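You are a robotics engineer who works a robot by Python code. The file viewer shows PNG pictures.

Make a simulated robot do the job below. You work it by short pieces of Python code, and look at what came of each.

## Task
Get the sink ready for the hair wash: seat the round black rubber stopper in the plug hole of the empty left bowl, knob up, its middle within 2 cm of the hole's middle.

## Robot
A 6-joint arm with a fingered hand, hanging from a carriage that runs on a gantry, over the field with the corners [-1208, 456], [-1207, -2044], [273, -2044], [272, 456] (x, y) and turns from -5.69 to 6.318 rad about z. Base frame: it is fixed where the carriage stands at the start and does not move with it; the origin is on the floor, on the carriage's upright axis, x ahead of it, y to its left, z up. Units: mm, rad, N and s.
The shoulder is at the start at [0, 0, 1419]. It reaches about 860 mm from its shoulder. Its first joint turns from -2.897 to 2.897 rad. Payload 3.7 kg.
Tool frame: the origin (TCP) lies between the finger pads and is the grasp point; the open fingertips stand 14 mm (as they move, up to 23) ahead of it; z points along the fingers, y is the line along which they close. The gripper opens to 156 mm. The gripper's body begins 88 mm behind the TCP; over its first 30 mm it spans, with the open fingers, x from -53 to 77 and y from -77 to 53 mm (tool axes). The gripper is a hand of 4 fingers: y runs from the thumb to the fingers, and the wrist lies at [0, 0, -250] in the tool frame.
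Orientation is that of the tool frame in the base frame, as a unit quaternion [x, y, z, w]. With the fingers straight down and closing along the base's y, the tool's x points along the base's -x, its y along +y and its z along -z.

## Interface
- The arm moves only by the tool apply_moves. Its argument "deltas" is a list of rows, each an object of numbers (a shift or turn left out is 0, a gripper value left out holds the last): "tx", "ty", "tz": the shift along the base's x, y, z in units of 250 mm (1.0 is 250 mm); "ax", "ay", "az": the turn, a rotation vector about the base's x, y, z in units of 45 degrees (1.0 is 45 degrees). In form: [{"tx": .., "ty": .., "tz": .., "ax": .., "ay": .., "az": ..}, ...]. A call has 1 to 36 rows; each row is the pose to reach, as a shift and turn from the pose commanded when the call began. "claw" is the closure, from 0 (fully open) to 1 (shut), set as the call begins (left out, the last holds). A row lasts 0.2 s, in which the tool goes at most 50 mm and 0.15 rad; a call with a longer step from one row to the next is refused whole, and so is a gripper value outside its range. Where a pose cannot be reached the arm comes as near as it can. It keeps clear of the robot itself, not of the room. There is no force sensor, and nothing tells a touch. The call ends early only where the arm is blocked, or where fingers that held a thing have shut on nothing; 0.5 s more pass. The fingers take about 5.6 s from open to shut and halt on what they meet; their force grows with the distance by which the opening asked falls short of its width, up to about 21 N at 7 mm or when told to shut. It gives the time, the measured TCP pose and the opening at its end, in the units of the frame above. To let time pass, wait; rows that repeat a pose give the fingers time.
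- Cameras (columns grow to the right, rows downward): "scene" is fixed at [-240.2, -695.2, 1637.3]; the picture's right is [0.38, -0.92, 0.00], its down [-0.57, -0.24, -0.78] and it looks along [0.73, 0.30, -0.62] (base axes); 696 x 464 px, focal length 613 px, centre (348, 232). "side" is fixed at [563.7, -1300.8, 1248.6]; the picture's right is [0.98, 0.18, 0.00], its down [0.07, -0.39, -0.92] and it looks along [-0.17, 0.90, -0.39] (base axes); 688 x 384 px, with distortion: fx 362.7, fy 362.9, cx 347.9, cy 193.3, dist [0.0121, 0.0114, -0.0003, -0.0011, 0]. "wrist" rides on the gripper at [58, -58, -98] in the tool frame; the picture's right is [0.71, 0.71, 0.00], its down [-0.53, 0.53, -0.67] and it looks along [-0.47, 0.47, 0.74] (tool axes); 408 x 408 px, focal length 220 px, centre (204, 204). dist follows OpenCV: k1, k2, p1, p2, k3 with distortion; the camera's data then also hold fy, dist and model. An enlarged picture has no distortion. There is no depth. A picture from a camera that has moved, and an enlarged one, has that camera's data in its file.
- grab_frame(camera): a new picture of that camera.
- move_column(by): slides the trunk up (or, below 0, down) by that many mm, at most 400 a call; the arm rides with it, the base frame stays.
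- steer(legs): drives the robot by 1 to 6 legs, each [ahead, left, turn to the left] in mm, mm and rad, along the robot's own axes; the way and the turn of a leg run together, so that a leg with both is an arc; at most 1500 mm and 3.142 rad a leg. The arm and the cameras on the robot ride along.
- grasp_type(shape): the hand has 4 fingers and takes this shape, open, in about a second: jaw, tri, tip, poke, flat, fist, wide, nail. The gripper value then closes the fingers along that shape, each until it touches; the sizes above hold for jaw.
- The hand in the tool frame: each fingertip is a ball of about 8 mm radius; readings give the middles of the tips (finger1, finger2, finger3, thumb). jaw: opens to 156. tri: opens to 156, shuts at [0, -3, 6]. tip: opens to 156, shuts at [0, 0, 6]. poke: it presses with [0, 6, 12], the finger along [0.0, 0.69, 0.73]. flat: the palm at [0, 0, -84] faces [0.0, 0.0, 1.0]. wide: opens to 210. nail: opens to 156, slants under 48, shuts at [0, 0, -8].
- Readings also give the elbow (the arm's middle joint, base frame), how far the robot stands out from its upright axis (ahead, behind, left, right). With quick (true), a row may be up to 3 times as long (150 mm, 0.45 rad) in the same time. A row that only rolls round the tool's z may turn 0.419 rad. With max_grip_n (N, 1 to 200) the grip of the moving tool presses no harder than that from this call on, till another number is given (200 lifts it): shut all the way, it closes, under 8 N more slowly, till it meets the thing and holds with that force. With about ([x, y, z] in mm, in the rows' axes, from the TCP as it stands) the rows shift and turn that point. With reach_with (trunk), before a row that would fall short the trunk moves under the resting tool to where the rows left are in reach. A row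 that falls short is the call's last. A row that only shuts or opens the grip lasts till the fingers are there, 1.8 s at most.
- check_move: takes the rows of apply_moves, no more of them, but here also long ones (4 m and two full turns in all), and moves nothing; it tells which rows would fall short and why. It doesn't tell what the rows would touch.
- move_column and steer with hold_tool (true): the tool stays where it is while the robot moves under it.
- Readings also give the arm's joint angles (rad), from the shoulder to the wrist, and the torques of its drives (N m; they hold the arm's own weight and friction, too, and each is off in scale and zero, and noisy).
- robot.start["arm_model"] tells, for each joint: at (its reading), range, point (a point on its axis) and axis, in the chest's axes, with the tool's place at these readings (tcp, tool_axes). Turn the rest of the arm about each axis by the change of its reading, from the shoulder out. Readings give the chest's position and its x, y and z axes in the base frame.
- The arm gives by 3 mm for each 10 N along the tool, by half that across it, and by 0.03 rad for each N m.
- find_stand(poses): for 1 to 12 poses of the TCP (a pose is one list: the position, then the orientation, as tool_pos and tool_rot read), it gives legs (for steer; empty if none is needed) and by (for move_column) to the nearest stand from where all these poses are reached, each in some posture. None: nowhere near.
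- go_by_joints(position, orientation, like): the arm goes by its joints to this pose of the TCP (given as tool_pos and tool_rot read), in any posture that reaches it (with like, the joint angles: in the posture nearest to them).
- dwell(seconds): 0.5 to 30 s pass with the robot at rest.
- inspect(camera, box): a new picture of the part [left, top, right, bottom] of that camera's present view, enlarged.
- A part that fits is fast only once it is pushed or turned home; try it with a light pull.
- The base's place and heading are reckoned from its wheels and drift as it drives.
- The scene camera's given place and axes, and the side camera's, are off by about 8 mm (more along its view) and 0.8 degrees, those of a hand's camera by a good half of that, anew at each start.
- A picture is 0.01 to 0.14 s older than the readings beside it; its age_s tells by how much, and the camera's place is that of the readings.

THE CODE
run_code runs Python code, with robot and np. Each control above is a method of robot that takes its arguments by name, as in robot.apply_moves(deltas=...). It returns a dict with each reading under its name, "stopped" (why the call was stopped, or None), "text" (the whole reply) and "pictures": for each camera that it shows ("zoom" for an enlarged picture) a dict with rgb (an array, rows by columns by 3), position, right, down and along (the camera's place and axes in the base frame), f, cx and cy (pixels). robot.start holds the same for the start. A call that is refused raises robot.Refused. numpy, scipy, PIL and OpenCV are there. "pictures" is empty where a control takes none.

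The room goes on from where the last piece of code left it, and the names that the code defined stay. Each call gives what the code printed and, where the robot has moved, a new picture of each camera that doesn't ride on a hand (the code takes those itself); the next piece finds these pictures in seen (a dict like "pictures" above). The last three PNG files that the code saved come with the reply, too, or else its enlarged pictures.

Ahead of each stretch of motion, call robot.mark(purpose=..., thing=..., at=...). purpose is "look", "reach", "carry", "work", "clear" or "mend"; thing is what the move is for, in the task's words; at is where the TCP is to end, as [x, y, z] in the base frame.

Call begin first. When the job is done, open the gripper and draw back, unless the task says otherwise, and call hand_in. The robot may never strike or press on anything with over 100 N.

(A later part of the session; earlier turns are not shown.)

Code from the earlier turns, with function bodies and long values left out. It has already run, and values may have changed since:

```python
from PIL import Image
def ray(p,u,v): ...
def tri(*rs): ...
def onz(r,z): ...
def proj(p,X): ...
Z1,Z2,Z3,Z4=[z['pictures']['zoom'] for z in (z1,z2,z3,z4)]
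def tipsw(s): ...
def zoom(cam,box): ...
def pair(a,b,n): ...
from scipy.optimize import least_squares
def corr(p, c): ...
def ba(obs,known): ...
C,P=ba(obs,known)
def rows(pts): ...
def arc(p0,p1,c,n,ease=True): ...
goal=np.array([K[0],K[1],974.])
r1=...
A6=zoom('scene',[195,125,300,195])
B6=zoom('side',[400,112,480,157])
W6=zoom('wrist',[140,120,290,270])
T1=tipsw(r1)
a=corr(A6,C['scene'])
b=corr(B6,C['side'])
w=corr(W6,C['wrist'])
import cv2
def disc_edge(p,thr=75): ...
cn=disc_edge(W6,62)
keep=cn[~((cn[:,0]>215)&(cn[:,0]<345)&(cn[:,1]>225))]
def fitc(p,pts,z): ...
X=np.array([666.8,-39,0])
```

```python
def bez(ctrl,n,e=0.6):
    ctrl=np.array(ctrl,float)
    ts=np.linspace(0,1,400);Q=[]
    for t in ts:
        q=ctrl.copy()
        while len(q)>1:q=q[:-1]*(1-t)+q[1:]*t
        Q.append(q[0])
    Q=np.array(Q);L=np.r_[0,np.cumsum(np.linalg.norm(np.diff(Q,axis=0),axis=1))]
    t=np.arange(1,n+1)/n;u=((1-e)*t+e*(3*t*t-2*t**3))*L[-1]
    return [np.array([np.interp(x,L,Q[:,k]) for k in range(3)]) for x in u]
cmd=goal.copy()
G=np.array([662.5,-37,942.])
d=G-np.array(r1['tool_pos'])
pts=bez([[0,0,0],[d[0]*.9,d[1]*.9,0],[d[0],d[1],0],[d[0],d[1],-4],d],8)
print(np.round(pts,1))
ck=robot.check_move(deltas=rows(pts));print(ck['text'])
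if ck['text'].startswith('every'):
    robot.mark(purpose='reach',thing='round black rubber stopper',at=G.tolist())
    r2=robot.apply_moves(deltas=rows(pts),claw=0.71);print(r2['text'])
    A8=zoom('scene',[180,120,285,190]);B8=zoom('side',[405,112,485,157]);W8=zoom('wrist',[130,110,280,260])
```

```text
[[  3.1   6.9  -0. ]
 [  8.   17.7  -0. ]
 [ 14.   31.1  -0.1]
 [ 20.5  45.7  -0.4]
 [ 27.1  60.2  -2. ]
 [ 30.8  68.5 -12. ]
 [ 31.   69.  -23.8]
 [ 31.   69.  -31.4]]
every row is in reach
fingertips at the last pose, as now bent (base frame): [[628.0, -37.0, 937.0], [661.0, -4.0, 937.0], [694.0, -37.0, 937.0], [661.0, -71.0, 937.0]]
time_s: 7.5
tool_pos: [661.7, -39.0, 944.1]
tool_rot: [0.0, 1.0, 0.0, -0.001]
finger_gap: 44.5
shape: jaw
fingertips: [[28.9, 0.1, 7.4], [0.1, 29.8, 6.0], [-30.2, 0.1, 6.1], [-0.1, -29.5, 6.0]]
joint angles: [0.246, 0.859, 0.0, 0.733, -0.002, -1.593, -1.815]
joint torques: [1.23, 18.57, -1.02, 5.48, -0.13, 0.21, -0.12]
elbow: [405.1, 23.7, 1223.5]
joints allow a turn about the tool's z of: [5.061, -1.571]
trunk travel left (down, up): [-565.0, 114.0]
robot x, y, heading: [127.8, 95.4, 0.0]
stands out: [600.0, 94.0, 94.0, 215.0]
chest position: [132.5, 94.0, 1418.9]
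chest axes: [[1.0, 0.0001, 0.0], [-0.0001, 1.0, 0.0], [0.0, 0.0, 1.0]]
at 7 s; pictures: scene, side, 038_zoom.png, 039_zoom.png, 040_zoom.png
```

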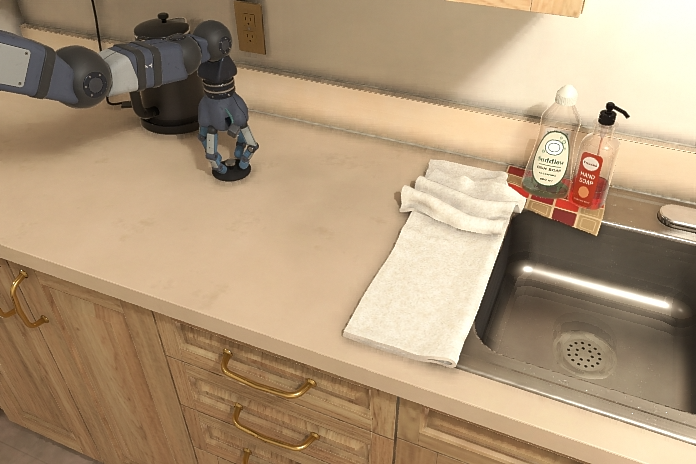

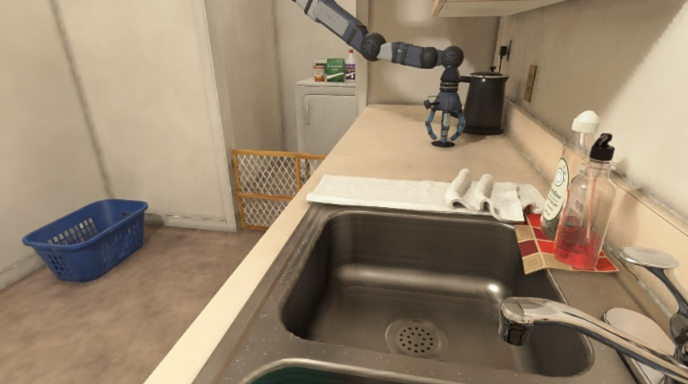

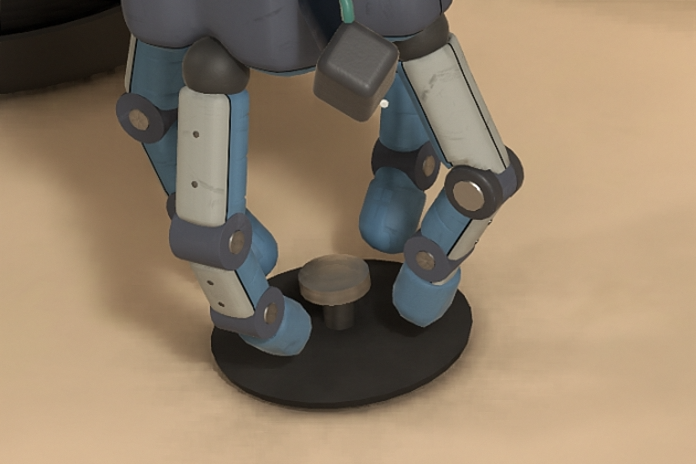

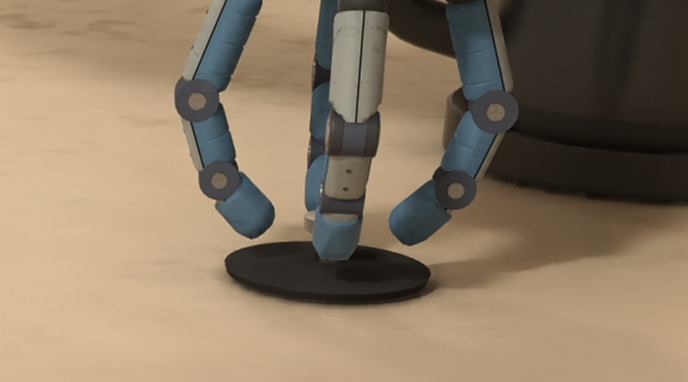

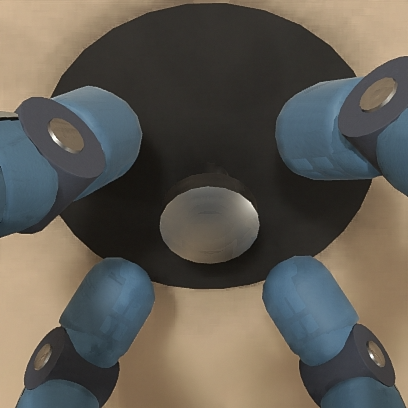

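```python
robot.mark(purpose='reach',thing='round black rubber stopper',at=[662,-38,941])
r3=robot.apply_moves(deltas=rows([[0.3,1,-3],[0.3,1,-3]]),claw=1.0,max_grip_n=10);print(r3['text'])
A9=zoom('scene',[180,120,285,190]);B9=zoom('side',[405,112,485,157]);W9=zoom('wrist',[130,110,280,260])
```

```text
time_s: 8.3
tool_pos: [662.3, -36.0, 942.5]
tool_rot: [0.0, 1.0, 0.0, -0.001]
finger_gap: 25.6
shape: jaw
fingertips: [[20.0, -0.4, 6.5], [0.3, 21.0, 6.8], [-21.9, -0.4, 6.8], [0.0, -21.2, 5.2]]
joint angles: [0.241, 0.859, 0.0, 0.728, -0.002, -1.587, -1.812]
joint torques: [0.79, 19.03, -1.12, 5.16, 0.01, 0.09, -0.08]
elbow: [405.2, 25.6, 1223.9]
joints allow a turn about the tool's z of: [5.061, -1.396]
trunk travel left (down, up): [-565.0, 114.0]
robot x, y, heading: [127.8, 95.4, 0.0]
stands out: [594.0, 94.0, 94.0, 213.0]
chest position: [132.6, 94.0, 1418.9]
chest axes: [[1.0, 0.0001, 0.0], [-0.0001, 1.0, 0.0], [0.0, 0.0, 1.0]]
at 8 s; pictures: scene, side, 043_zoom.png, 044_zoom.png, 045_zoom.png
```

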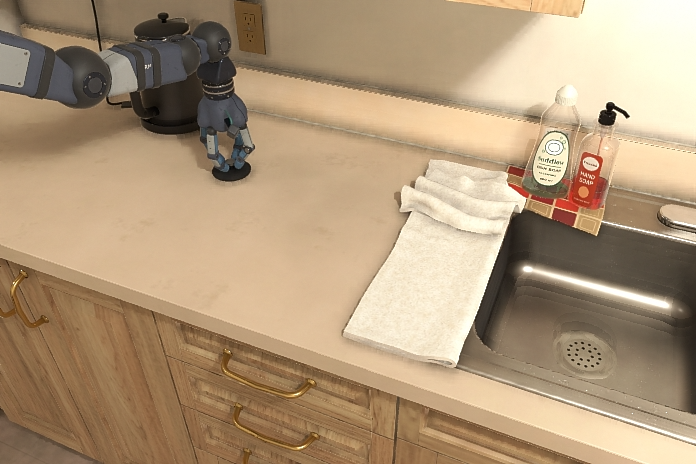

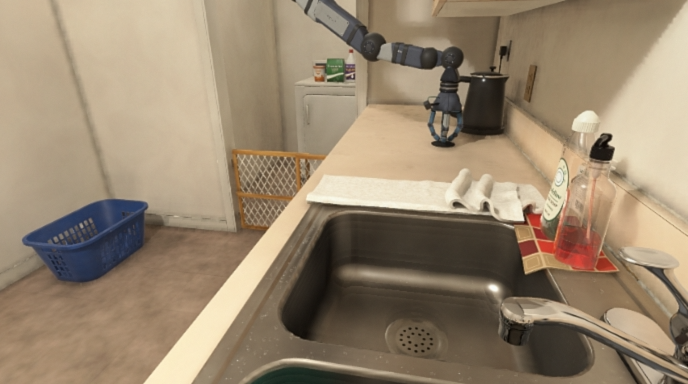

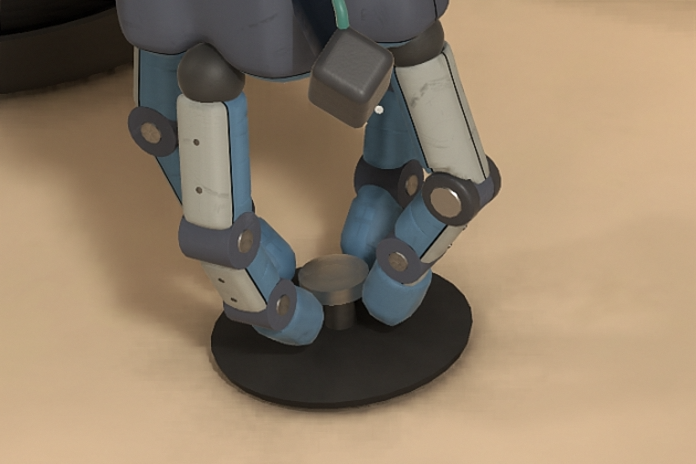

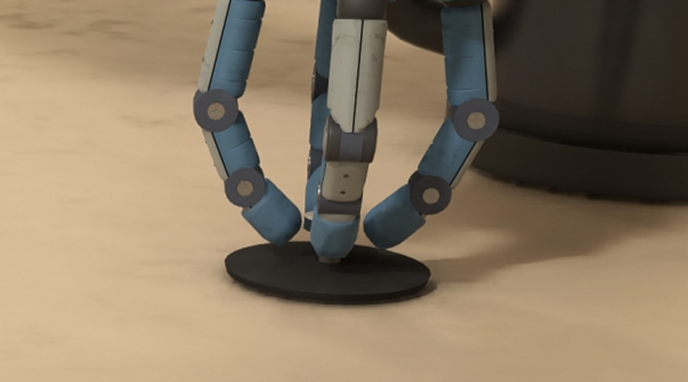

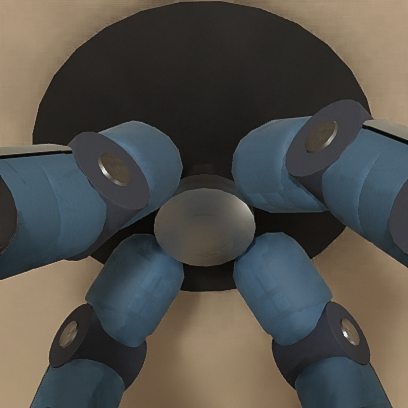

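```python
A9=zoom('scene',[180,120,285,190]);B9=zoom('side',[405,112,485,157]);W9=zoom('wrist',[130,110,280,260])
p=np.array(r3['tool_pos']);L=np.array([592,-200,1015.]);d=L-p
pts=bez([[0,0,0],[0,0,50],[-12,-50,d[2]],d],10,0.7)
print(np.round(pts,1))
print(robot.check_move(deltas=rows(pts))['text'])
```

```text
[[  -0.2   -0.8   10.5]
 [  -1.8   -6.3   27.2]
 [  -6.5  -20.9   44.2]
 [ -14.7  -42.9   56.6]
 [ -25.1  -68.2   64.3]
 [ -36.4  -93.9   68.7]
 [ -47.6 -118.    71. ]
 [ -57.6 -138.7   72.1]
 [ -65.5 -154.6   72.4]
 [ -70.3 -164.    72.5]]
every row is in reach
fingertips at the last pose, as now bent (base frame): [[573.0, -200.0, 1006.0], [591.0, -181.0, 1006.0], [610.0, -200.0, 1006.0], [591.0, -219.0, 1007.0]]
at 8 s; pictures: scene, side, 047_zoom.png, 048_zoom.png, 049_zoom.png
```

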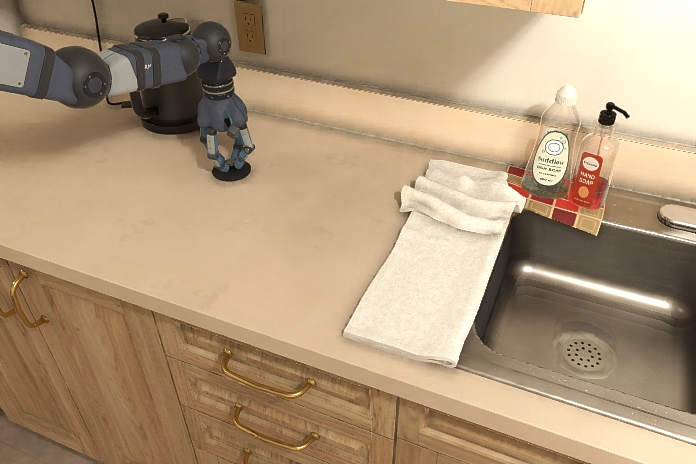

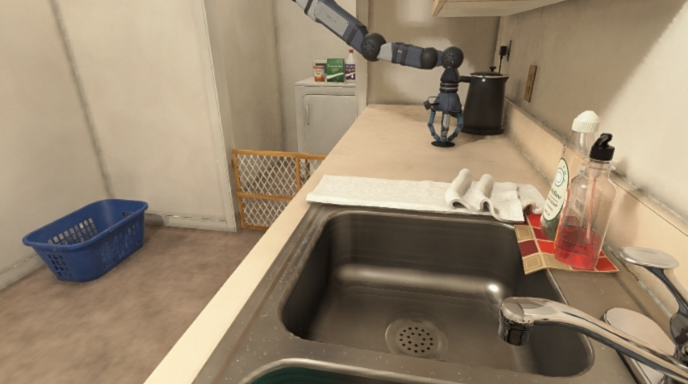

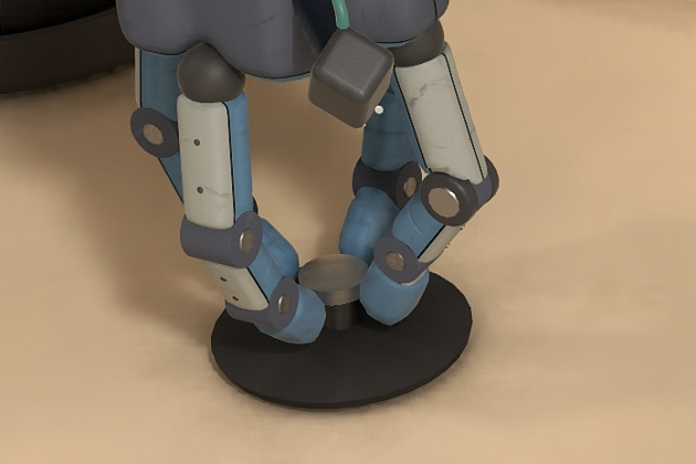

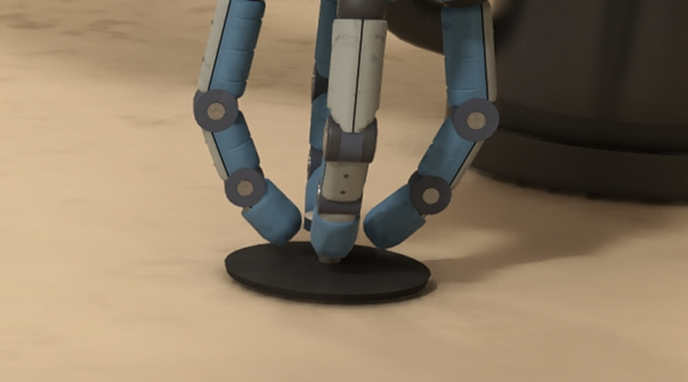

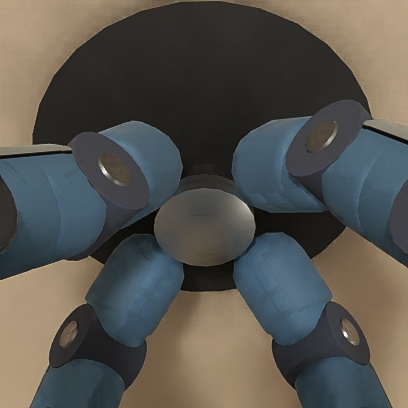

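```python
robot.mark(purpose='carry',thing='round black rubber stopper',at=[592,-793,788])
pts=bez([[0,0,0],[0,0,50],[-12,-50,d[2]],d],11,0.9)
r4=robot.apply_moves(deltas=rows(pts));print(r4['text'])
A10=zoom('scene',[230,115,335,185]);B10=zoom('side',[390,100,470,145]);W10=zoom('wrist',[130,110,280,260])
```

```text
time_s: 11.0
tool_pos: [592.7, -200.3, 1013.5]
tool_rot: [0.0, 1.0, 0.0, -0.001]
finger_gap: 17.5
shape: jaw
fingertips: [[15.4, 0.1, 6.6], [0.3, 15.5, 5.8], [-16.8, 0.0, 6.9], [0.0, -17.1, 5.7]]
joint angles: [0.571, 0.864, 0.0, 0.984, 0.003, -1.848, -2.145]
joint torques: [0.19, 18.98, -1.31, 5.73, -0.17, 0.18, 0.02]
elbow: [370.9, -55.2, 1223.0]
joints allow a turn about the tool's z of: [5.061, -0.873]
trunk travel left (down, up): [-565.0, 114.0]
robot x, y, heading: [127.8, 95.4, 0.0]
stands out: [520.0, 94.0, 94.0, 378.0]
chest position: [132.5, 94.0, 1418.9]
chest axes: [[1.0, 0.0001, -0.0001], [-0.0001, 1.0, 0.0], [0.0001, 0.0, 1.0]]
at 11 s; pictures: scene, side, 053_zoom.png, 054_zoom.png, 055_zoom.png
```

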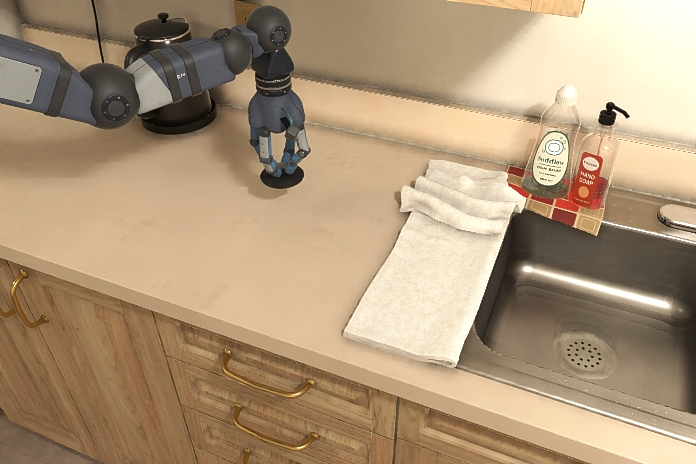

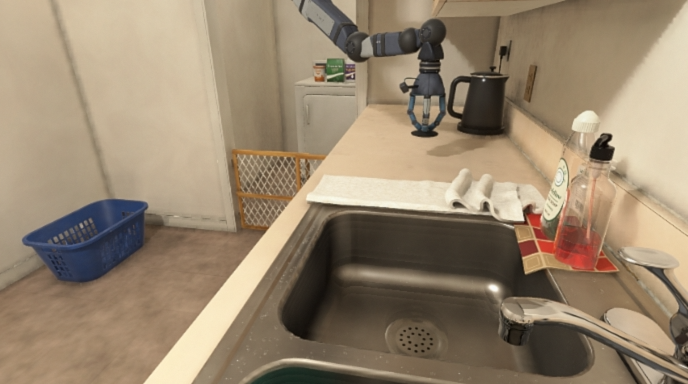

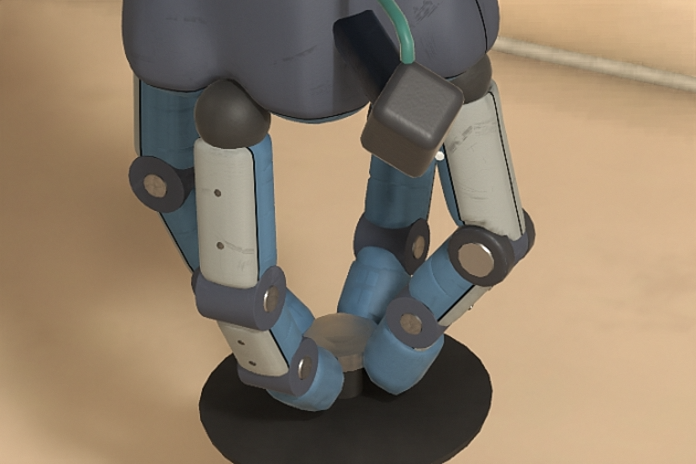

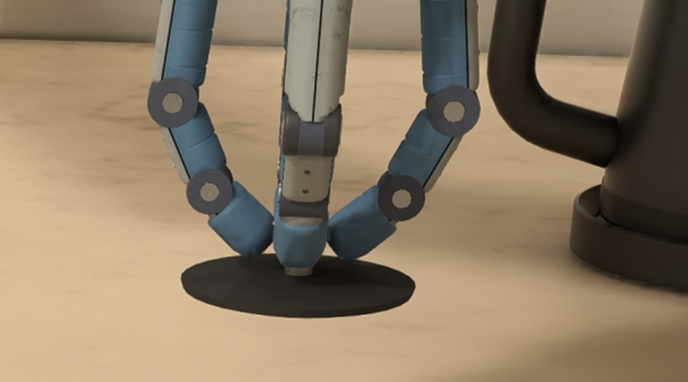

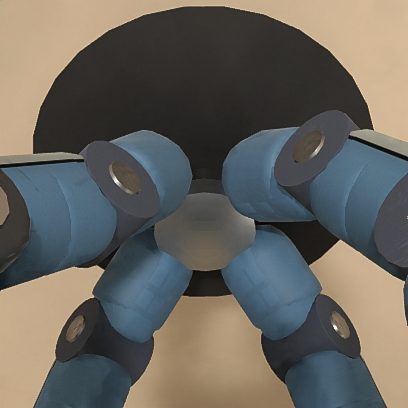

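```python
robot.mark(purpose='carry',thing='round black rubber stopper',at=[592,-793,788])
r5=robot.steer(legs=[[0,-593,0]]);print(r5['text'])
w5=robot.grab_frame(camera='wrist')['pictures']['wrist']
Image.fromarray(w5['rgb']).resize((816,816),Image.LANCZOS).save('w5.png')
W11=zoom('wrist',[150,50,260,160]);Image.fromarray(W11['rgb']).resize((816,816),Image.LANCZOS).save('w5z.png')
```

```text
time_s: 14.3
tool_pos: [588.9, -796.3, 1014.2]
tool_rot: [0.002, 1.0, 0.001, 0.0]
finger_gap: 17.5
shape: jaw
fingertips: [[15.4, 0.1, 6.6], [0.3, 15.5, 5.8], [-16.8, 0.0, 6.9], [0.0, -17.1, 5.7]]
joint angles: [0.569, 0.864, 0.0, 0.984, 0.002, -1.848, -2.142]
joint torques: [0.14, 18.72, -1.46, 5.18, -0.22, 0.11, 0.08]
elbow: [362.9, -651.8, 1225.1]
trunk travel left (down, up): [-565.0, 114.0]
robot x, y, heading: [134.7, -498.6, -0.008]
stands out: [520.0, 94.0, 94.0, 377.0]
chest position: [130.5, -499.6, 1418.7]
chest axes: [[1.0, -0.0045, 0.0], [0.0045, 1.0, -0.0002], [0.0, 0.0002, 1.0]]
at 14 s; pictures: scene, side, w5.png, w5z.png
```

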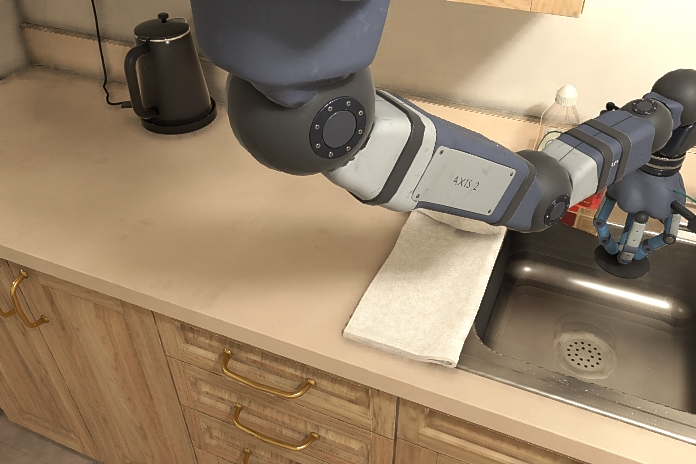

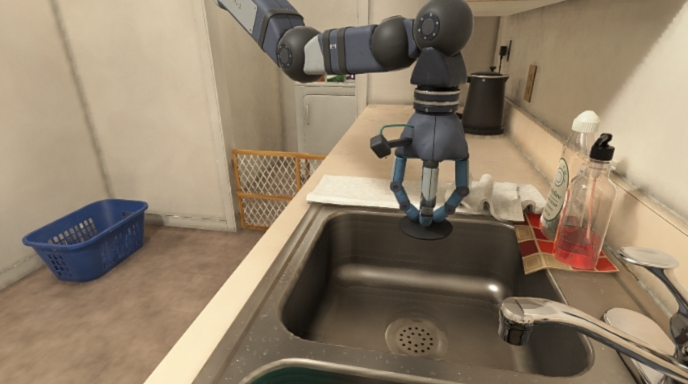

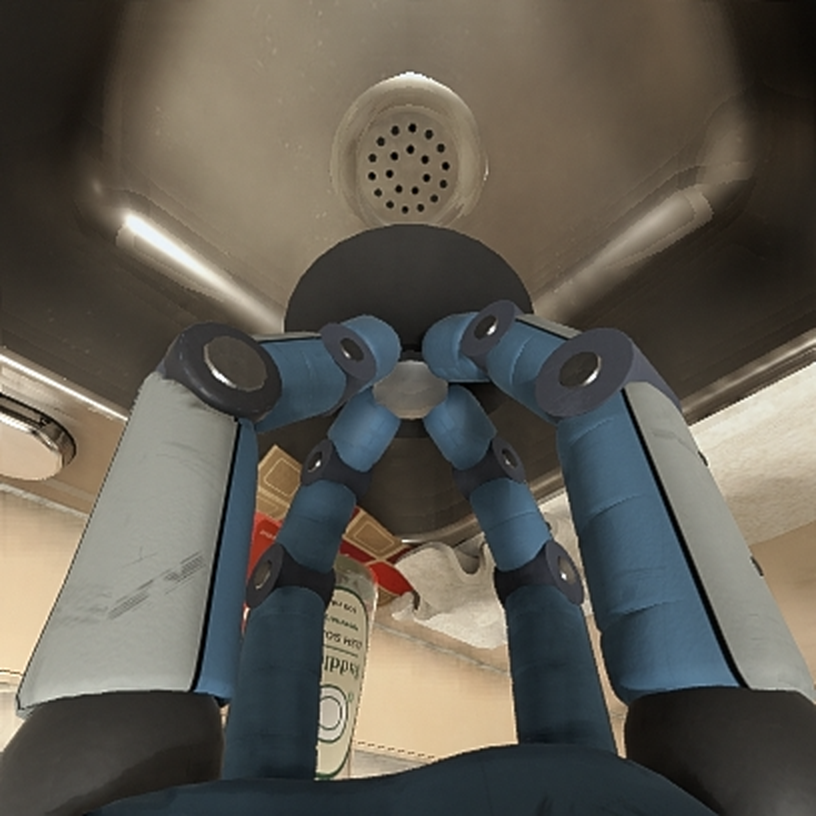

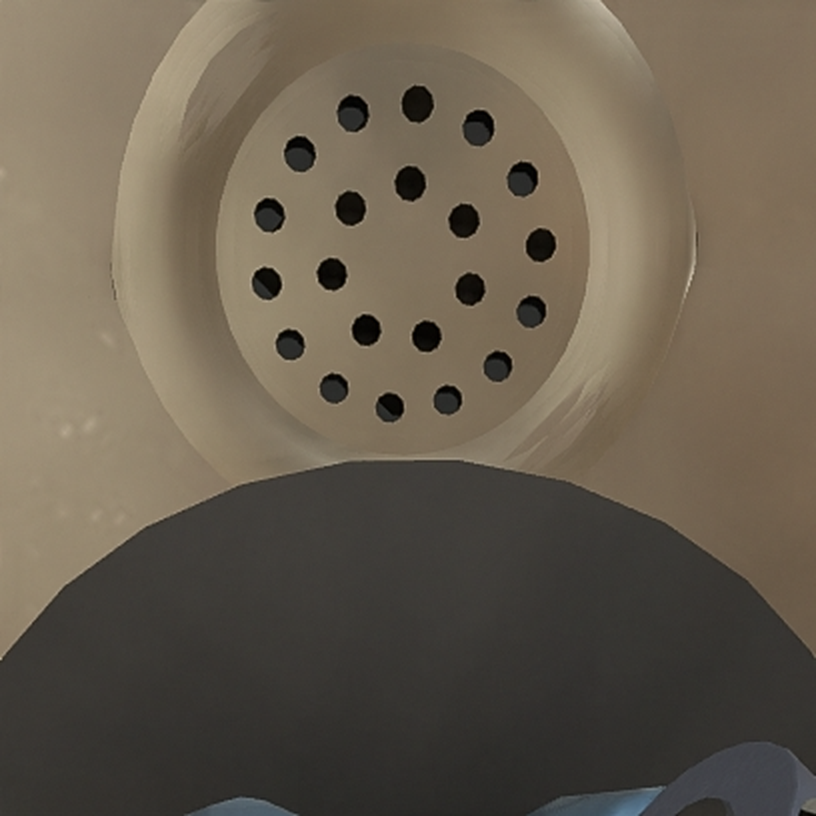

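```python
hw=np.array([(417,104),(478,128),(522,179),(540,245),(531,311),(497,366),(447,400),(389,407),(333,388),(290,344),(266,283),(269,215),(300,154),(352,113)])/2-.5
hs=np.array([(295,163),(333,162),(373,174),(407,196),(429,225),(434,256),(421,281),(391,296),(352,297),(311,285),(277,261),(256,232),(252,202),(266,178)])-.5
hd=np.array([(309,127),(353,126),(397,138),(433,164),(454,197),(455,232),(435,262),(397,279),(349,281),(303,266),(267,238),(248,203),(251,170),(272,142)])-.5
z3=corr(Z3,C['scene']);z4=corr(Z4,C['side'])
print(fitc(z3,hs,756.3),fitc(z4,hd,756.3))
for k in (0,.5):
  for z in (750,756,762):print(k,z,fitc(corr(W11,C['wrist']*k),hw,z))
rim_s=[(162,185),(185,128),(230,97),(300,89),(380,107),(470,153),(520,220),(533,270),(510,330),(460,369),(400,372),(300,354),(200,290)]
rim_d=[(139,180),(150,130),(195,76),(260,52),(330,45),(420,62),(510,110),(560,180),(570,240),(530,335),(175,283)]
for z in (756,759,762,765):print('rim',z,fitc(z3,rim_s,z),fitc(z4,rim_d,z))
print('plate',fitc(z3,[(220,200),(250,153),(320,138),(400,162),(466,250),(440,305),(375,324),(280,293)],756.3))
A12=zoom('scene',[570,220,675,290]);B12=zoom('side',[385,200,470,248])
```

```text
(array([ 595.7, -794.4,   27.1]), np.float64(0.08)) (array([ 595.9, -794.1,   27.1]), np.float64(0.12))
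0 750 (array([ 593.1, -791.9,   27.6]), np.float64(0.06))
0 756 (array([ 592.1, -793. ,   27.2]), np.float64(0.06))
0 762 (array([ 591. , -794. ,   26.7]), np.float64(0.06))
0.5 750 (array([ 594.4, -793.4,   27.7]), np.float64(0.06))
0.5 756 (array([ 593.4, -794.4,   27.2]), np.float64(0.06))
0.5 762 (array([ 592.3, -795.4,   26.8]), np.float64(0.06))
rim 756 (array([ 596.9, -794.6,   55.9]), np.float64(0.82)) (array([ 596.4, -792.7,   56.6]), np.float64(0.73))
rim 759 (array([ 594.1, -794.3,   55.7]), np.float64(0.81)) (array([ 596.2, -795.8,   56.2]), np.float64(0.73))
rim 762 (array([ 591.2, -793.9,   55.5]), np.float64(0.81)) (array([ 596. , -798.9,   55.9]), np.float64(0.72))
rim 765 (array([ 588.4, -793.6,   55.3]), np.float64(0.81)) (array([ 595.8, -802. ,   55.5]), np.float64(0.72))
plate (array([ 595.8, -794.5,   36.6]), np.float64(0.24))
at 14 s; pictures: 061_zoom.png, 062_zoom.png
```

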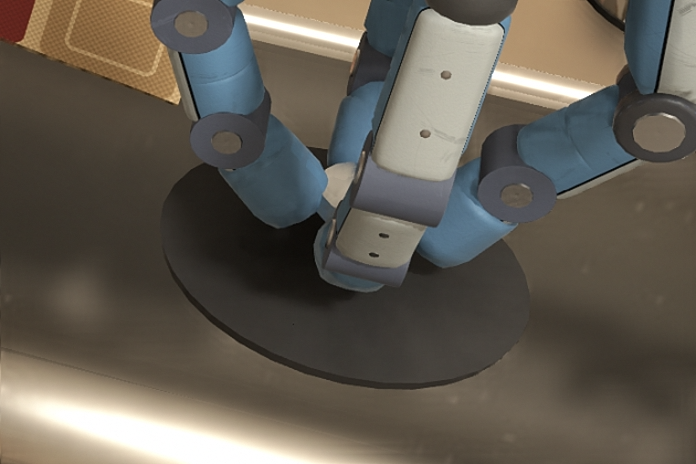

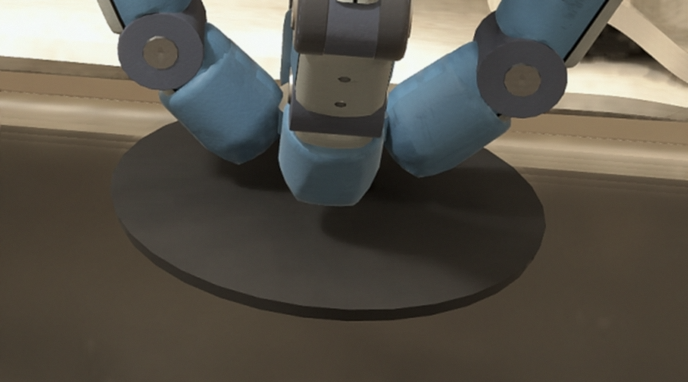

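```python
a=corr(A12,C['scene']);b=corr(B12,C['side'])
es=[(200,165),(175,183),(162,210),(166,247),(185,282),(215,316),(258,345),(305,367),(360,380),(412,384),(460,377),(498,358),(523,331),(529,300),(520,262)]
ed=[(175,122),(135,144),(113,175),(114,205),(135,236),(175,266),(225,288),(290,304),(355,310),(420,306),(478,290),(520,266),(543,237),(544,208),(522,175),(487,150)]
for z in (986,989,992,995):print(z,fitc(a,es,z),fitc(b,ed,z))
```

```text
986 (array([ 595.3, -799. ,   41.2]), np.float64(0.58)) (array([ 592.5, -792.9,   41.8]), np.float64(0.63))
989 (array([ 591.4, -798.4,   41. ]), np.float64(0.57)) (array([ 592.2, -798.7,   41.3]), np.float64(0.62))
992 (array([ 587.5, -797.9,   40.8]), np.float64(0.57)) (array([ 591.9, -804.5,   40.9]), np.float64(0.62))
995 (array([ 583.7, -797.4,   40.6]), np.float64(0.57)) (array([ 591.5, -810.3,   40.4]), np.float64(0.61))
at 14 s; pictures: none, as the robot has not moved
```

```python
robot.mark(purpose='carry',thing='round black rubber stopper',at=[592.6,-793,786])
r6=robot.move_column(by=-175);print(r6['text'])
A13=zoom('scene',[535,305,655,385]);B13=zoom('side',[365,295,475,361])
```

```text
time_s: 17.1
tool_pos: [589.2, -797.4, 839.3]
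tool_rot: [0.002, 1.0, 0.001, 0.0]
finger_gap: 17.5
shape: jaw
fingertips: [[15.4, 0.1, 6.6], [0.3, 15.5, 5.8], [-16.8, 0.0, 6.9], [0.0, -17.1, 5.7]]
joint angles: [0.571, 0.866, 0.0, 0.986, 0.0, -1.852, -2.142]
joint torques: [1.06, 18.46, -1.52, 5.29, -0.1, 0.3, -0.05]
elbow: [365.5, -650.9, 1049.3]
trunk travel left (down, up): [-390.0, 289.0]
robot x, y, heading: [134.7, -498.3, -0.008]
stands out: [520.0, 94.0, 94.0, 378.0]
chest position: [131.6, -499.6, 1244.0]
chest axes: [[1.0, -0.0046, 0.0], [0.0046, 1.0, 0.0], [0.0, 0.0, 1.0]]
at 17 s; pictures: scene, side, 064_zoom.png, 065_zoom.png
```

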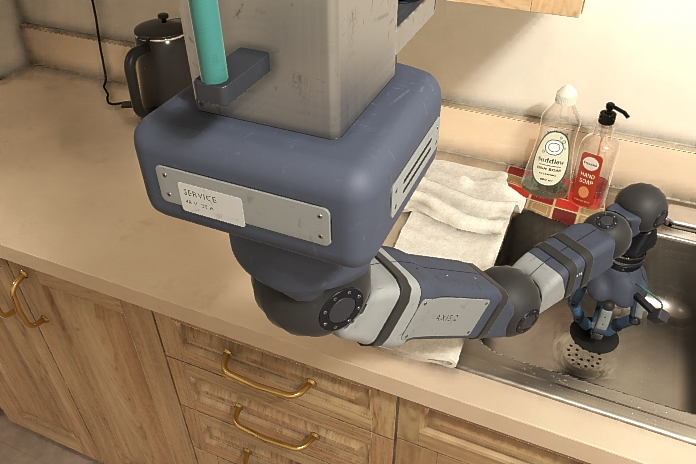

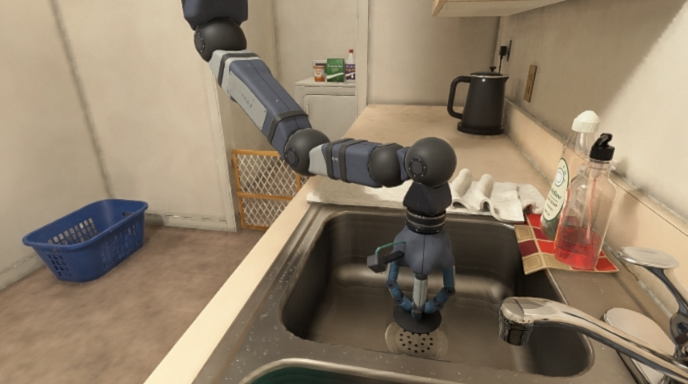

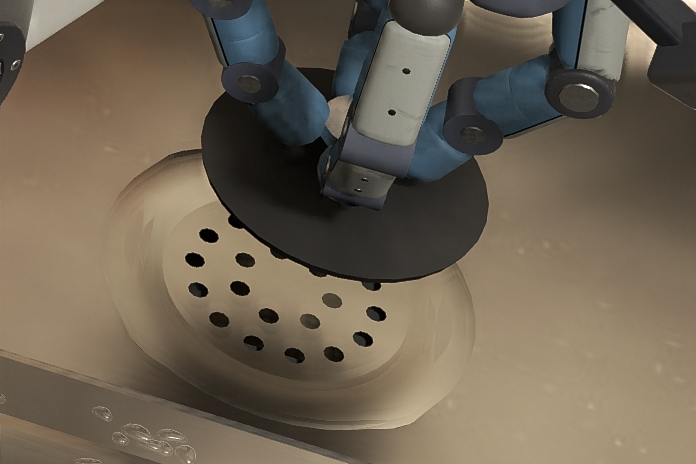

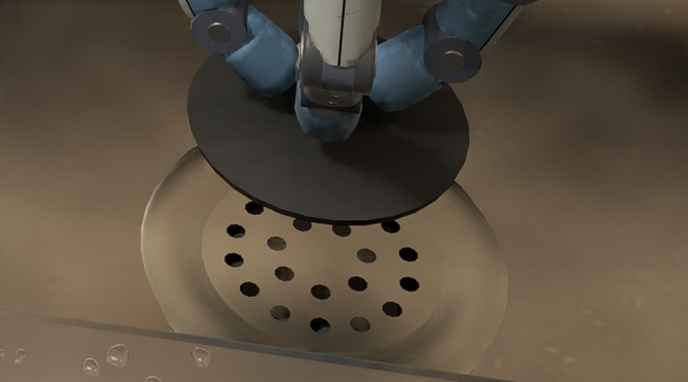

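```python
a=corr(A13,C['scene']);b=corr(B13,C['side'])
es=[(320,68),(222,95),(206,118),(202,148),(213,182),(238,217),(278,249),(325,270),(372,279),(420,275),(458,258),(482,230),(488,200),(479,166)]
ed=[(208,60),(192,82),(188,112),(198,145),(225,178),(262,203),(305,217),(350,221),(392,215),(430,200),(457,174),(469,143),(465,112),(450,86)]
for z in (810,813,816):print(z,fitc(a,es,z),fitc(b,ed,z))
print(robot.check_move(deltas=rows([[3,4,-30],[3.5,4.5,-58]]))['text'])
```

```text
810 (array([ 597.3, -799.2,   41.2]), np.float64(0.43)) (array([ 593.5, -793.7,   41.5]), np.float64(0.54))
813 (array([ 594.3, -798.8,   41.1]), np.float64(0.43)) (array([ 593.3, -797.2,   41.2]), np.float64(0.53))
816 (array([ 591.2, -798.4,   40.9]), np.float64(0.43)) (array([ 593.1, -800.7,   40.9]), np.float64(0.53))
every row is in reach
fingertips at the last pose, as now bent (base frame): [[578.0, -791.0, 774.0], [593.0, -775.0, 775.0], [610.0, -791.0, 775.0], [592.0, -808.0, 775.0]]
at 17 s; pictures: scene, side
```

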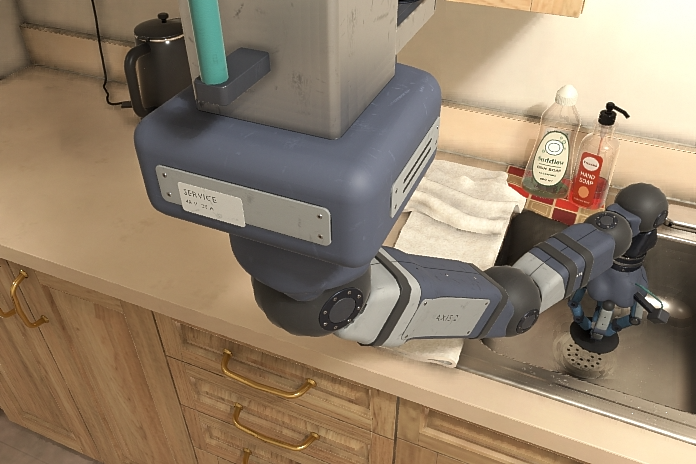

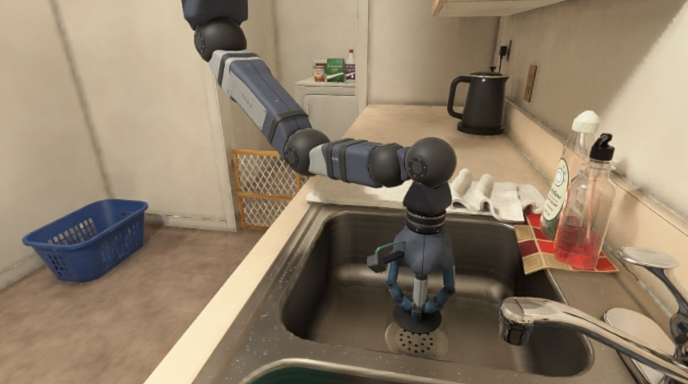

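```python
d=np.array([2.5,4.3,-55.5])
robot.mark(purpose='carry',thing='round black rubber stopper',at=(np.array(r6['tool_pos'])+d).tolist())
pts=[[.6,1,-7],[1.6,2.7,-20],[2.3,4,-34],[2.5,4.3,-44],[2.5,4.3,-50],[2.5,4.3,-53.5],d]
r7=robot.apply_moves(deltas=rows(pts));print(r7['text'])
A14=zoom('scene',[535,315,635,395]);B14=zoom('side',[375,310,455,366]);W14=zoom('wrist',[100,70,310,280])
```

```text
time_s: 18.7
tool_pos: [592.3, -791.2, 787.7]
tool_rot: [0.002, 1.0, 0.0, 0.001]
finger_gap: 17.6
shape: jaw
fingertips: [[15.0, 0.2, 6.6], [0.3, 15.5, 5.8], [-16.8, 0.0, 6.9], [-0.2, -15.8, 6.6]]
joint angles: [0.56, 0.85, 0.0, 0.822, -0.003, -1.67, -2.128]
joint torques: [1.32, 15.08, -1.09, 3.36, -0.17, 0.8, -0.03]
elbow: [366.0, -648.5, 1045.9]
joints allow a turn about the tool's z of: [5.236, -0.873]
trunk travel left (down, up): [-390.0, 289.0]
robot x, y, heading: [134.7, -498.3, -0.008]
stands out: [523.0, 94.0, 94.0, 373.0]
chest position: [131.7, -499.7, 1244.1]
chest axes: [[1.0, -0.0046, 0.0002], [0.0046, 1.0, -0.0001], [-0.0002, 0.0001, 1.0]]
at 19 s; pictures: scene, side, 070_zoom.png, 071_zoom.png, 072_zoom.png
```

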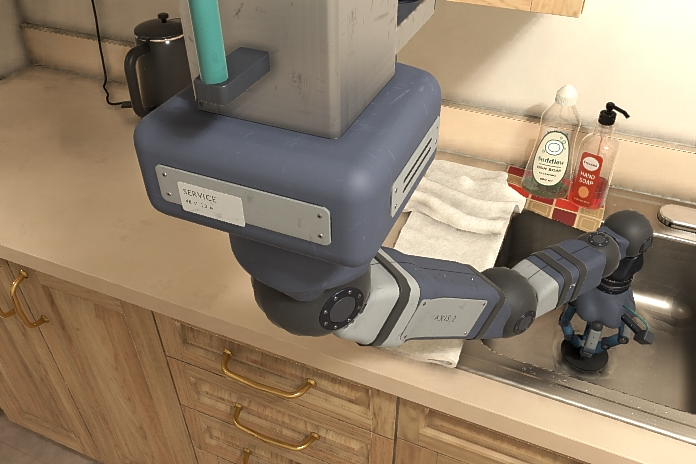

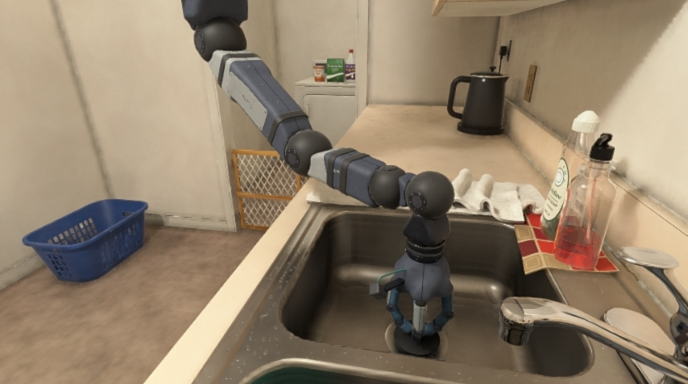

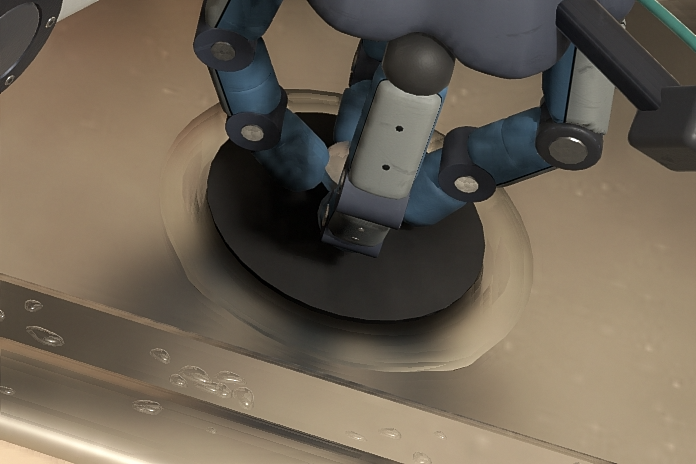

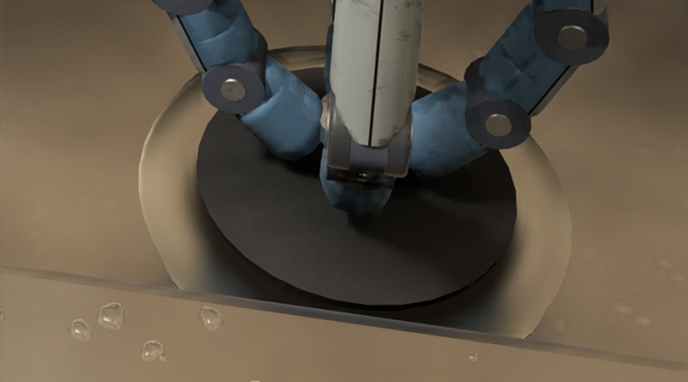

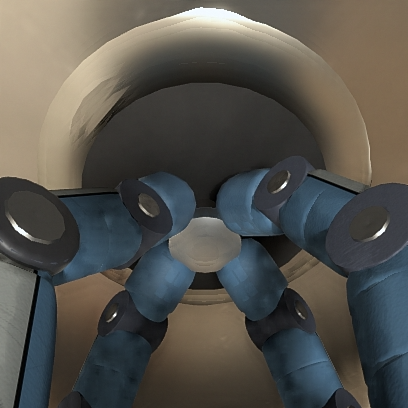

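```python
a=corr(A14,C['scene']);b=corr(B14,C['side'])
es=[(320,113),(227,139),(211,162),(207,190),(218,223),(243,257),(282,288),(328,309),(375,320),(420,316),(456,299),(478,272),(485,240),(476,207)]
ed=[(219,109),(202,135),(197,168),(208,208),(236,248),(278,281),(326,299),(378,305),(425,299),(468,281),(500,252),(516,216),(513,177),(500,150)]
for z in (760,762,764):print(z,fitc(a,es,z),fitc(b,ed,z))
e=np.linalg.norm(fitc(a,es,762)[0][:2]-[595.8,-794.3]);print(e)
if e<6:
    robot.mark(purpose='clear',thing='round black rubber stopper',at=[592,-791,1005])
    r8=robot.apply_moves(deltas=[{}],claw=0.66);print(r8['text'])
    W15=zoom('wrist',[100,70,310,280])
```

```text
760 (array([ 599.1, -794.2,   41. ]), np.float64(0.36)) (array([ 596.5, -790.5,   41.3]), np.float64(0.46))
762 (array([ 597.2, -793.9,   40.9]), np.float64(0.36)) (array([ 596.4, -792.6,   41.1]), np.float64(0.46))
764 (array([ 595.2, -793.7,   40.8]), np.float64(0.36)) (array([ 596.3, -794.6,   40.9]), np.float64(0.45))
1.456021977856185
time_s: 20.3
tool_pos: [591.8, -789.8, 783.9]
tool_rot: [0.002, 1.0, 0.001, 0.0]
finger_gap: 51.8
shape: jaw
fingertips: [[33.7, -0.3, 6.9], [0.0, 34.8, 6.4], [-34.8, 0.1, 6.1], [-0.1, -35.4, 5.1]]
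joint angles: [0.56, 0.85, 0.0, 0.806, 0.0, -1.656, -2.131]
joint torques: [0.33, 18.88, -1.4, 5.05, -0.07, 0.15, -0.03]
elbow: [366.0, -648.5, 1045.9]
joints allow a turn about the tool's z of: [5.236, -0.873]
trunk travel left (down, up): [-390.0, 289.0]
robot x, y, heading: [134.7, -498.3, -0.008]
stands out: [535.0, 94.0, 94.0, 373.0]
chest position: [131.6, -499.6, 1243.9]
chest axes: [[1.0, -0.0046, 0.0], [0.0046, 1.0, 0.0], [0.0, 0.0, 1.0]]
at 20 s; pictures: scene, side, 075_zoom.png
```

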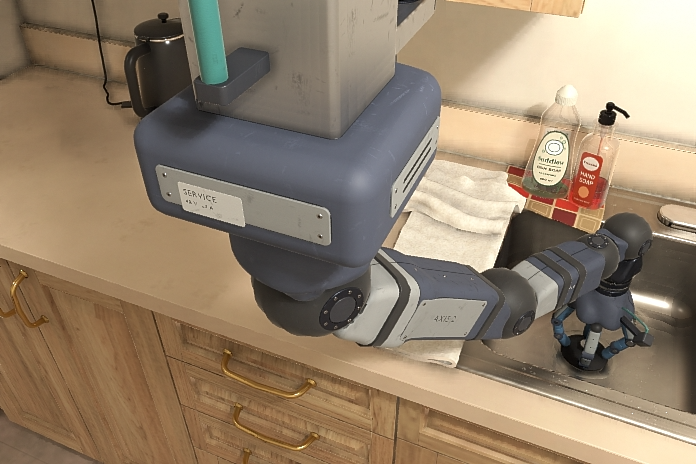

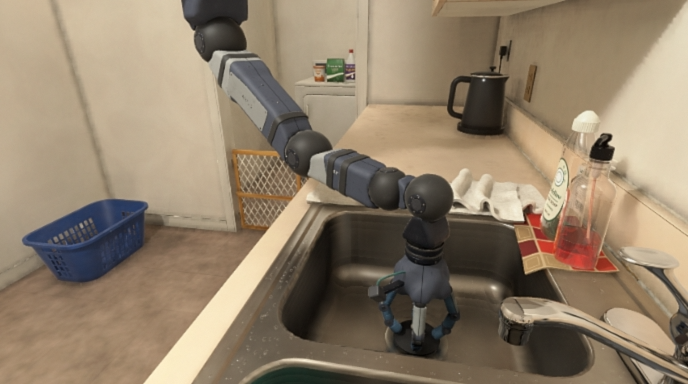

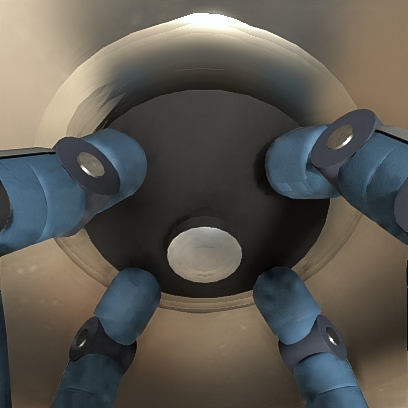

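```python
robot.mark(purpose='clear',thing='round black rubber stopper',at=[592,-790,1004])
r9=robot.move_column(by=220);print(r9['text'])
A16=zoom('scene',[535,315,635,395]);B16=zoom('side',[375,310,455,366]);W16=zoom('wrist',[145,25,265,145])
```

```text
time_s: 23.6
tool_pos: [591.7, -790.8, 1001.6]
tool_rot: [0.002, 1.0, 0.001, 0.0]
finger_gap: 52.4
shape: jaw
fingertips: [[33.7, -0.3, 6.9], [0.0, 34.8, 6.4], [-34.8, 0.1, 6.1], [-0.1, -35.4, 5.1]]
joint angles: [0.56, 0.85, 0.0, 0.805, 0.0, -1.655, -2.131]
joint torques: [0.7, 18.99, -1.39, 5.45, -0.11, 0.11, 0.01]
elbow: [368.5, -651.2, 1266.4]
trunk travel left (down, up): [-610.0, 69.0]
robot x, y, heading: [134.7, -498.3, -0.008]
stands out: [535.0, 94.0, 94.0, 373.0]
chest position: [129.8, -498.5, 1462.7]
chest axes: [[1.0, -0.0046, 0.0], [0.0046, 1.0, 0.0], [0.0, 0.0, 1.0]]
at 24 s; pictures: scene, side, 078_zoom.png, 079_zoom.png, 080_zoom.png
```

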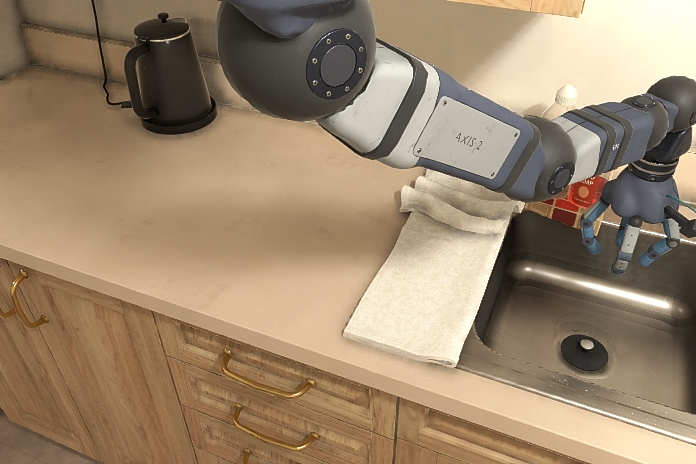

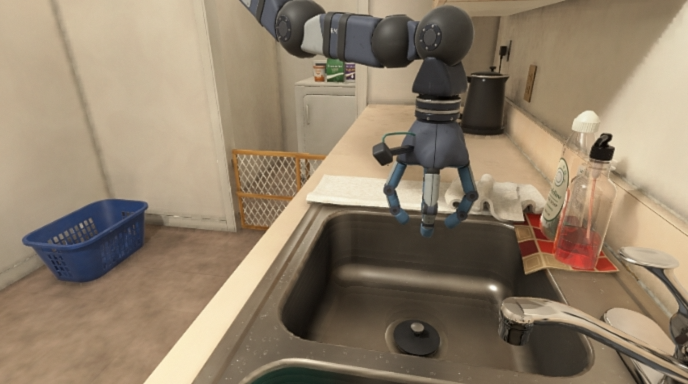

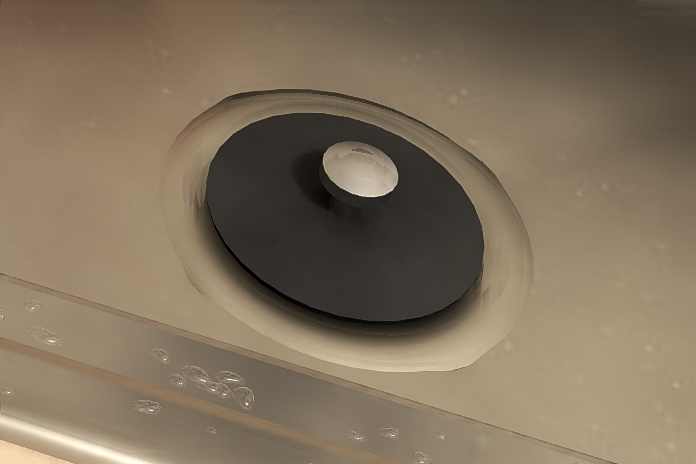

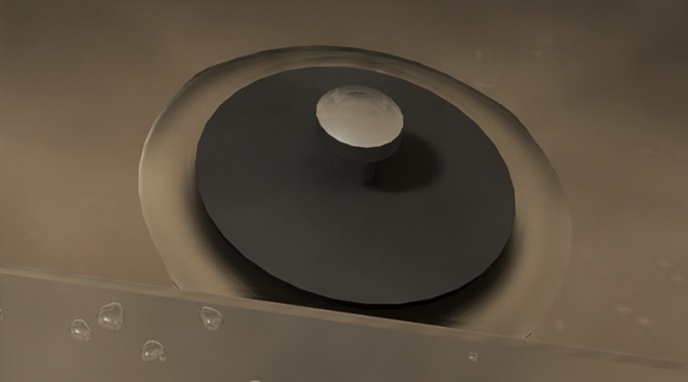

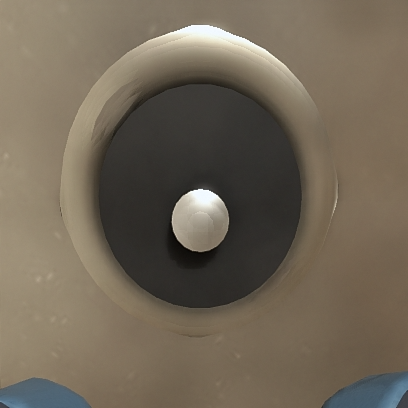

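```python
a=corr(A16,C['scene']);b=corr(B16,C['side'])
k=tri(ray(a,360,169),ray(b,360,116));dd=tri(ray(a,345.5,216),ray(b,356,185))
print(k,dd,np.linalg.norm(dd[0][:2]-P['drain'][:2]),np.linalg.norm(k[0][:2]-P['drain'][:2]))
```

```text
(array([ 595.85720427, -793.21480511,  783.69822774]), [np.float64(0.15759075944041603), np.float64(0.1575907594403999)]) (array([ 596.55346392, -793.97299935,  761.32771586]), [np.float64(0.16230878324241213), np.float64(0.16230878324253384)]) 0.8060276983044536 1.2401127789525768
at 24 s; pictures: none, as the robot has not moved
```

Request:
hand_in()

```text
Handed in.
```

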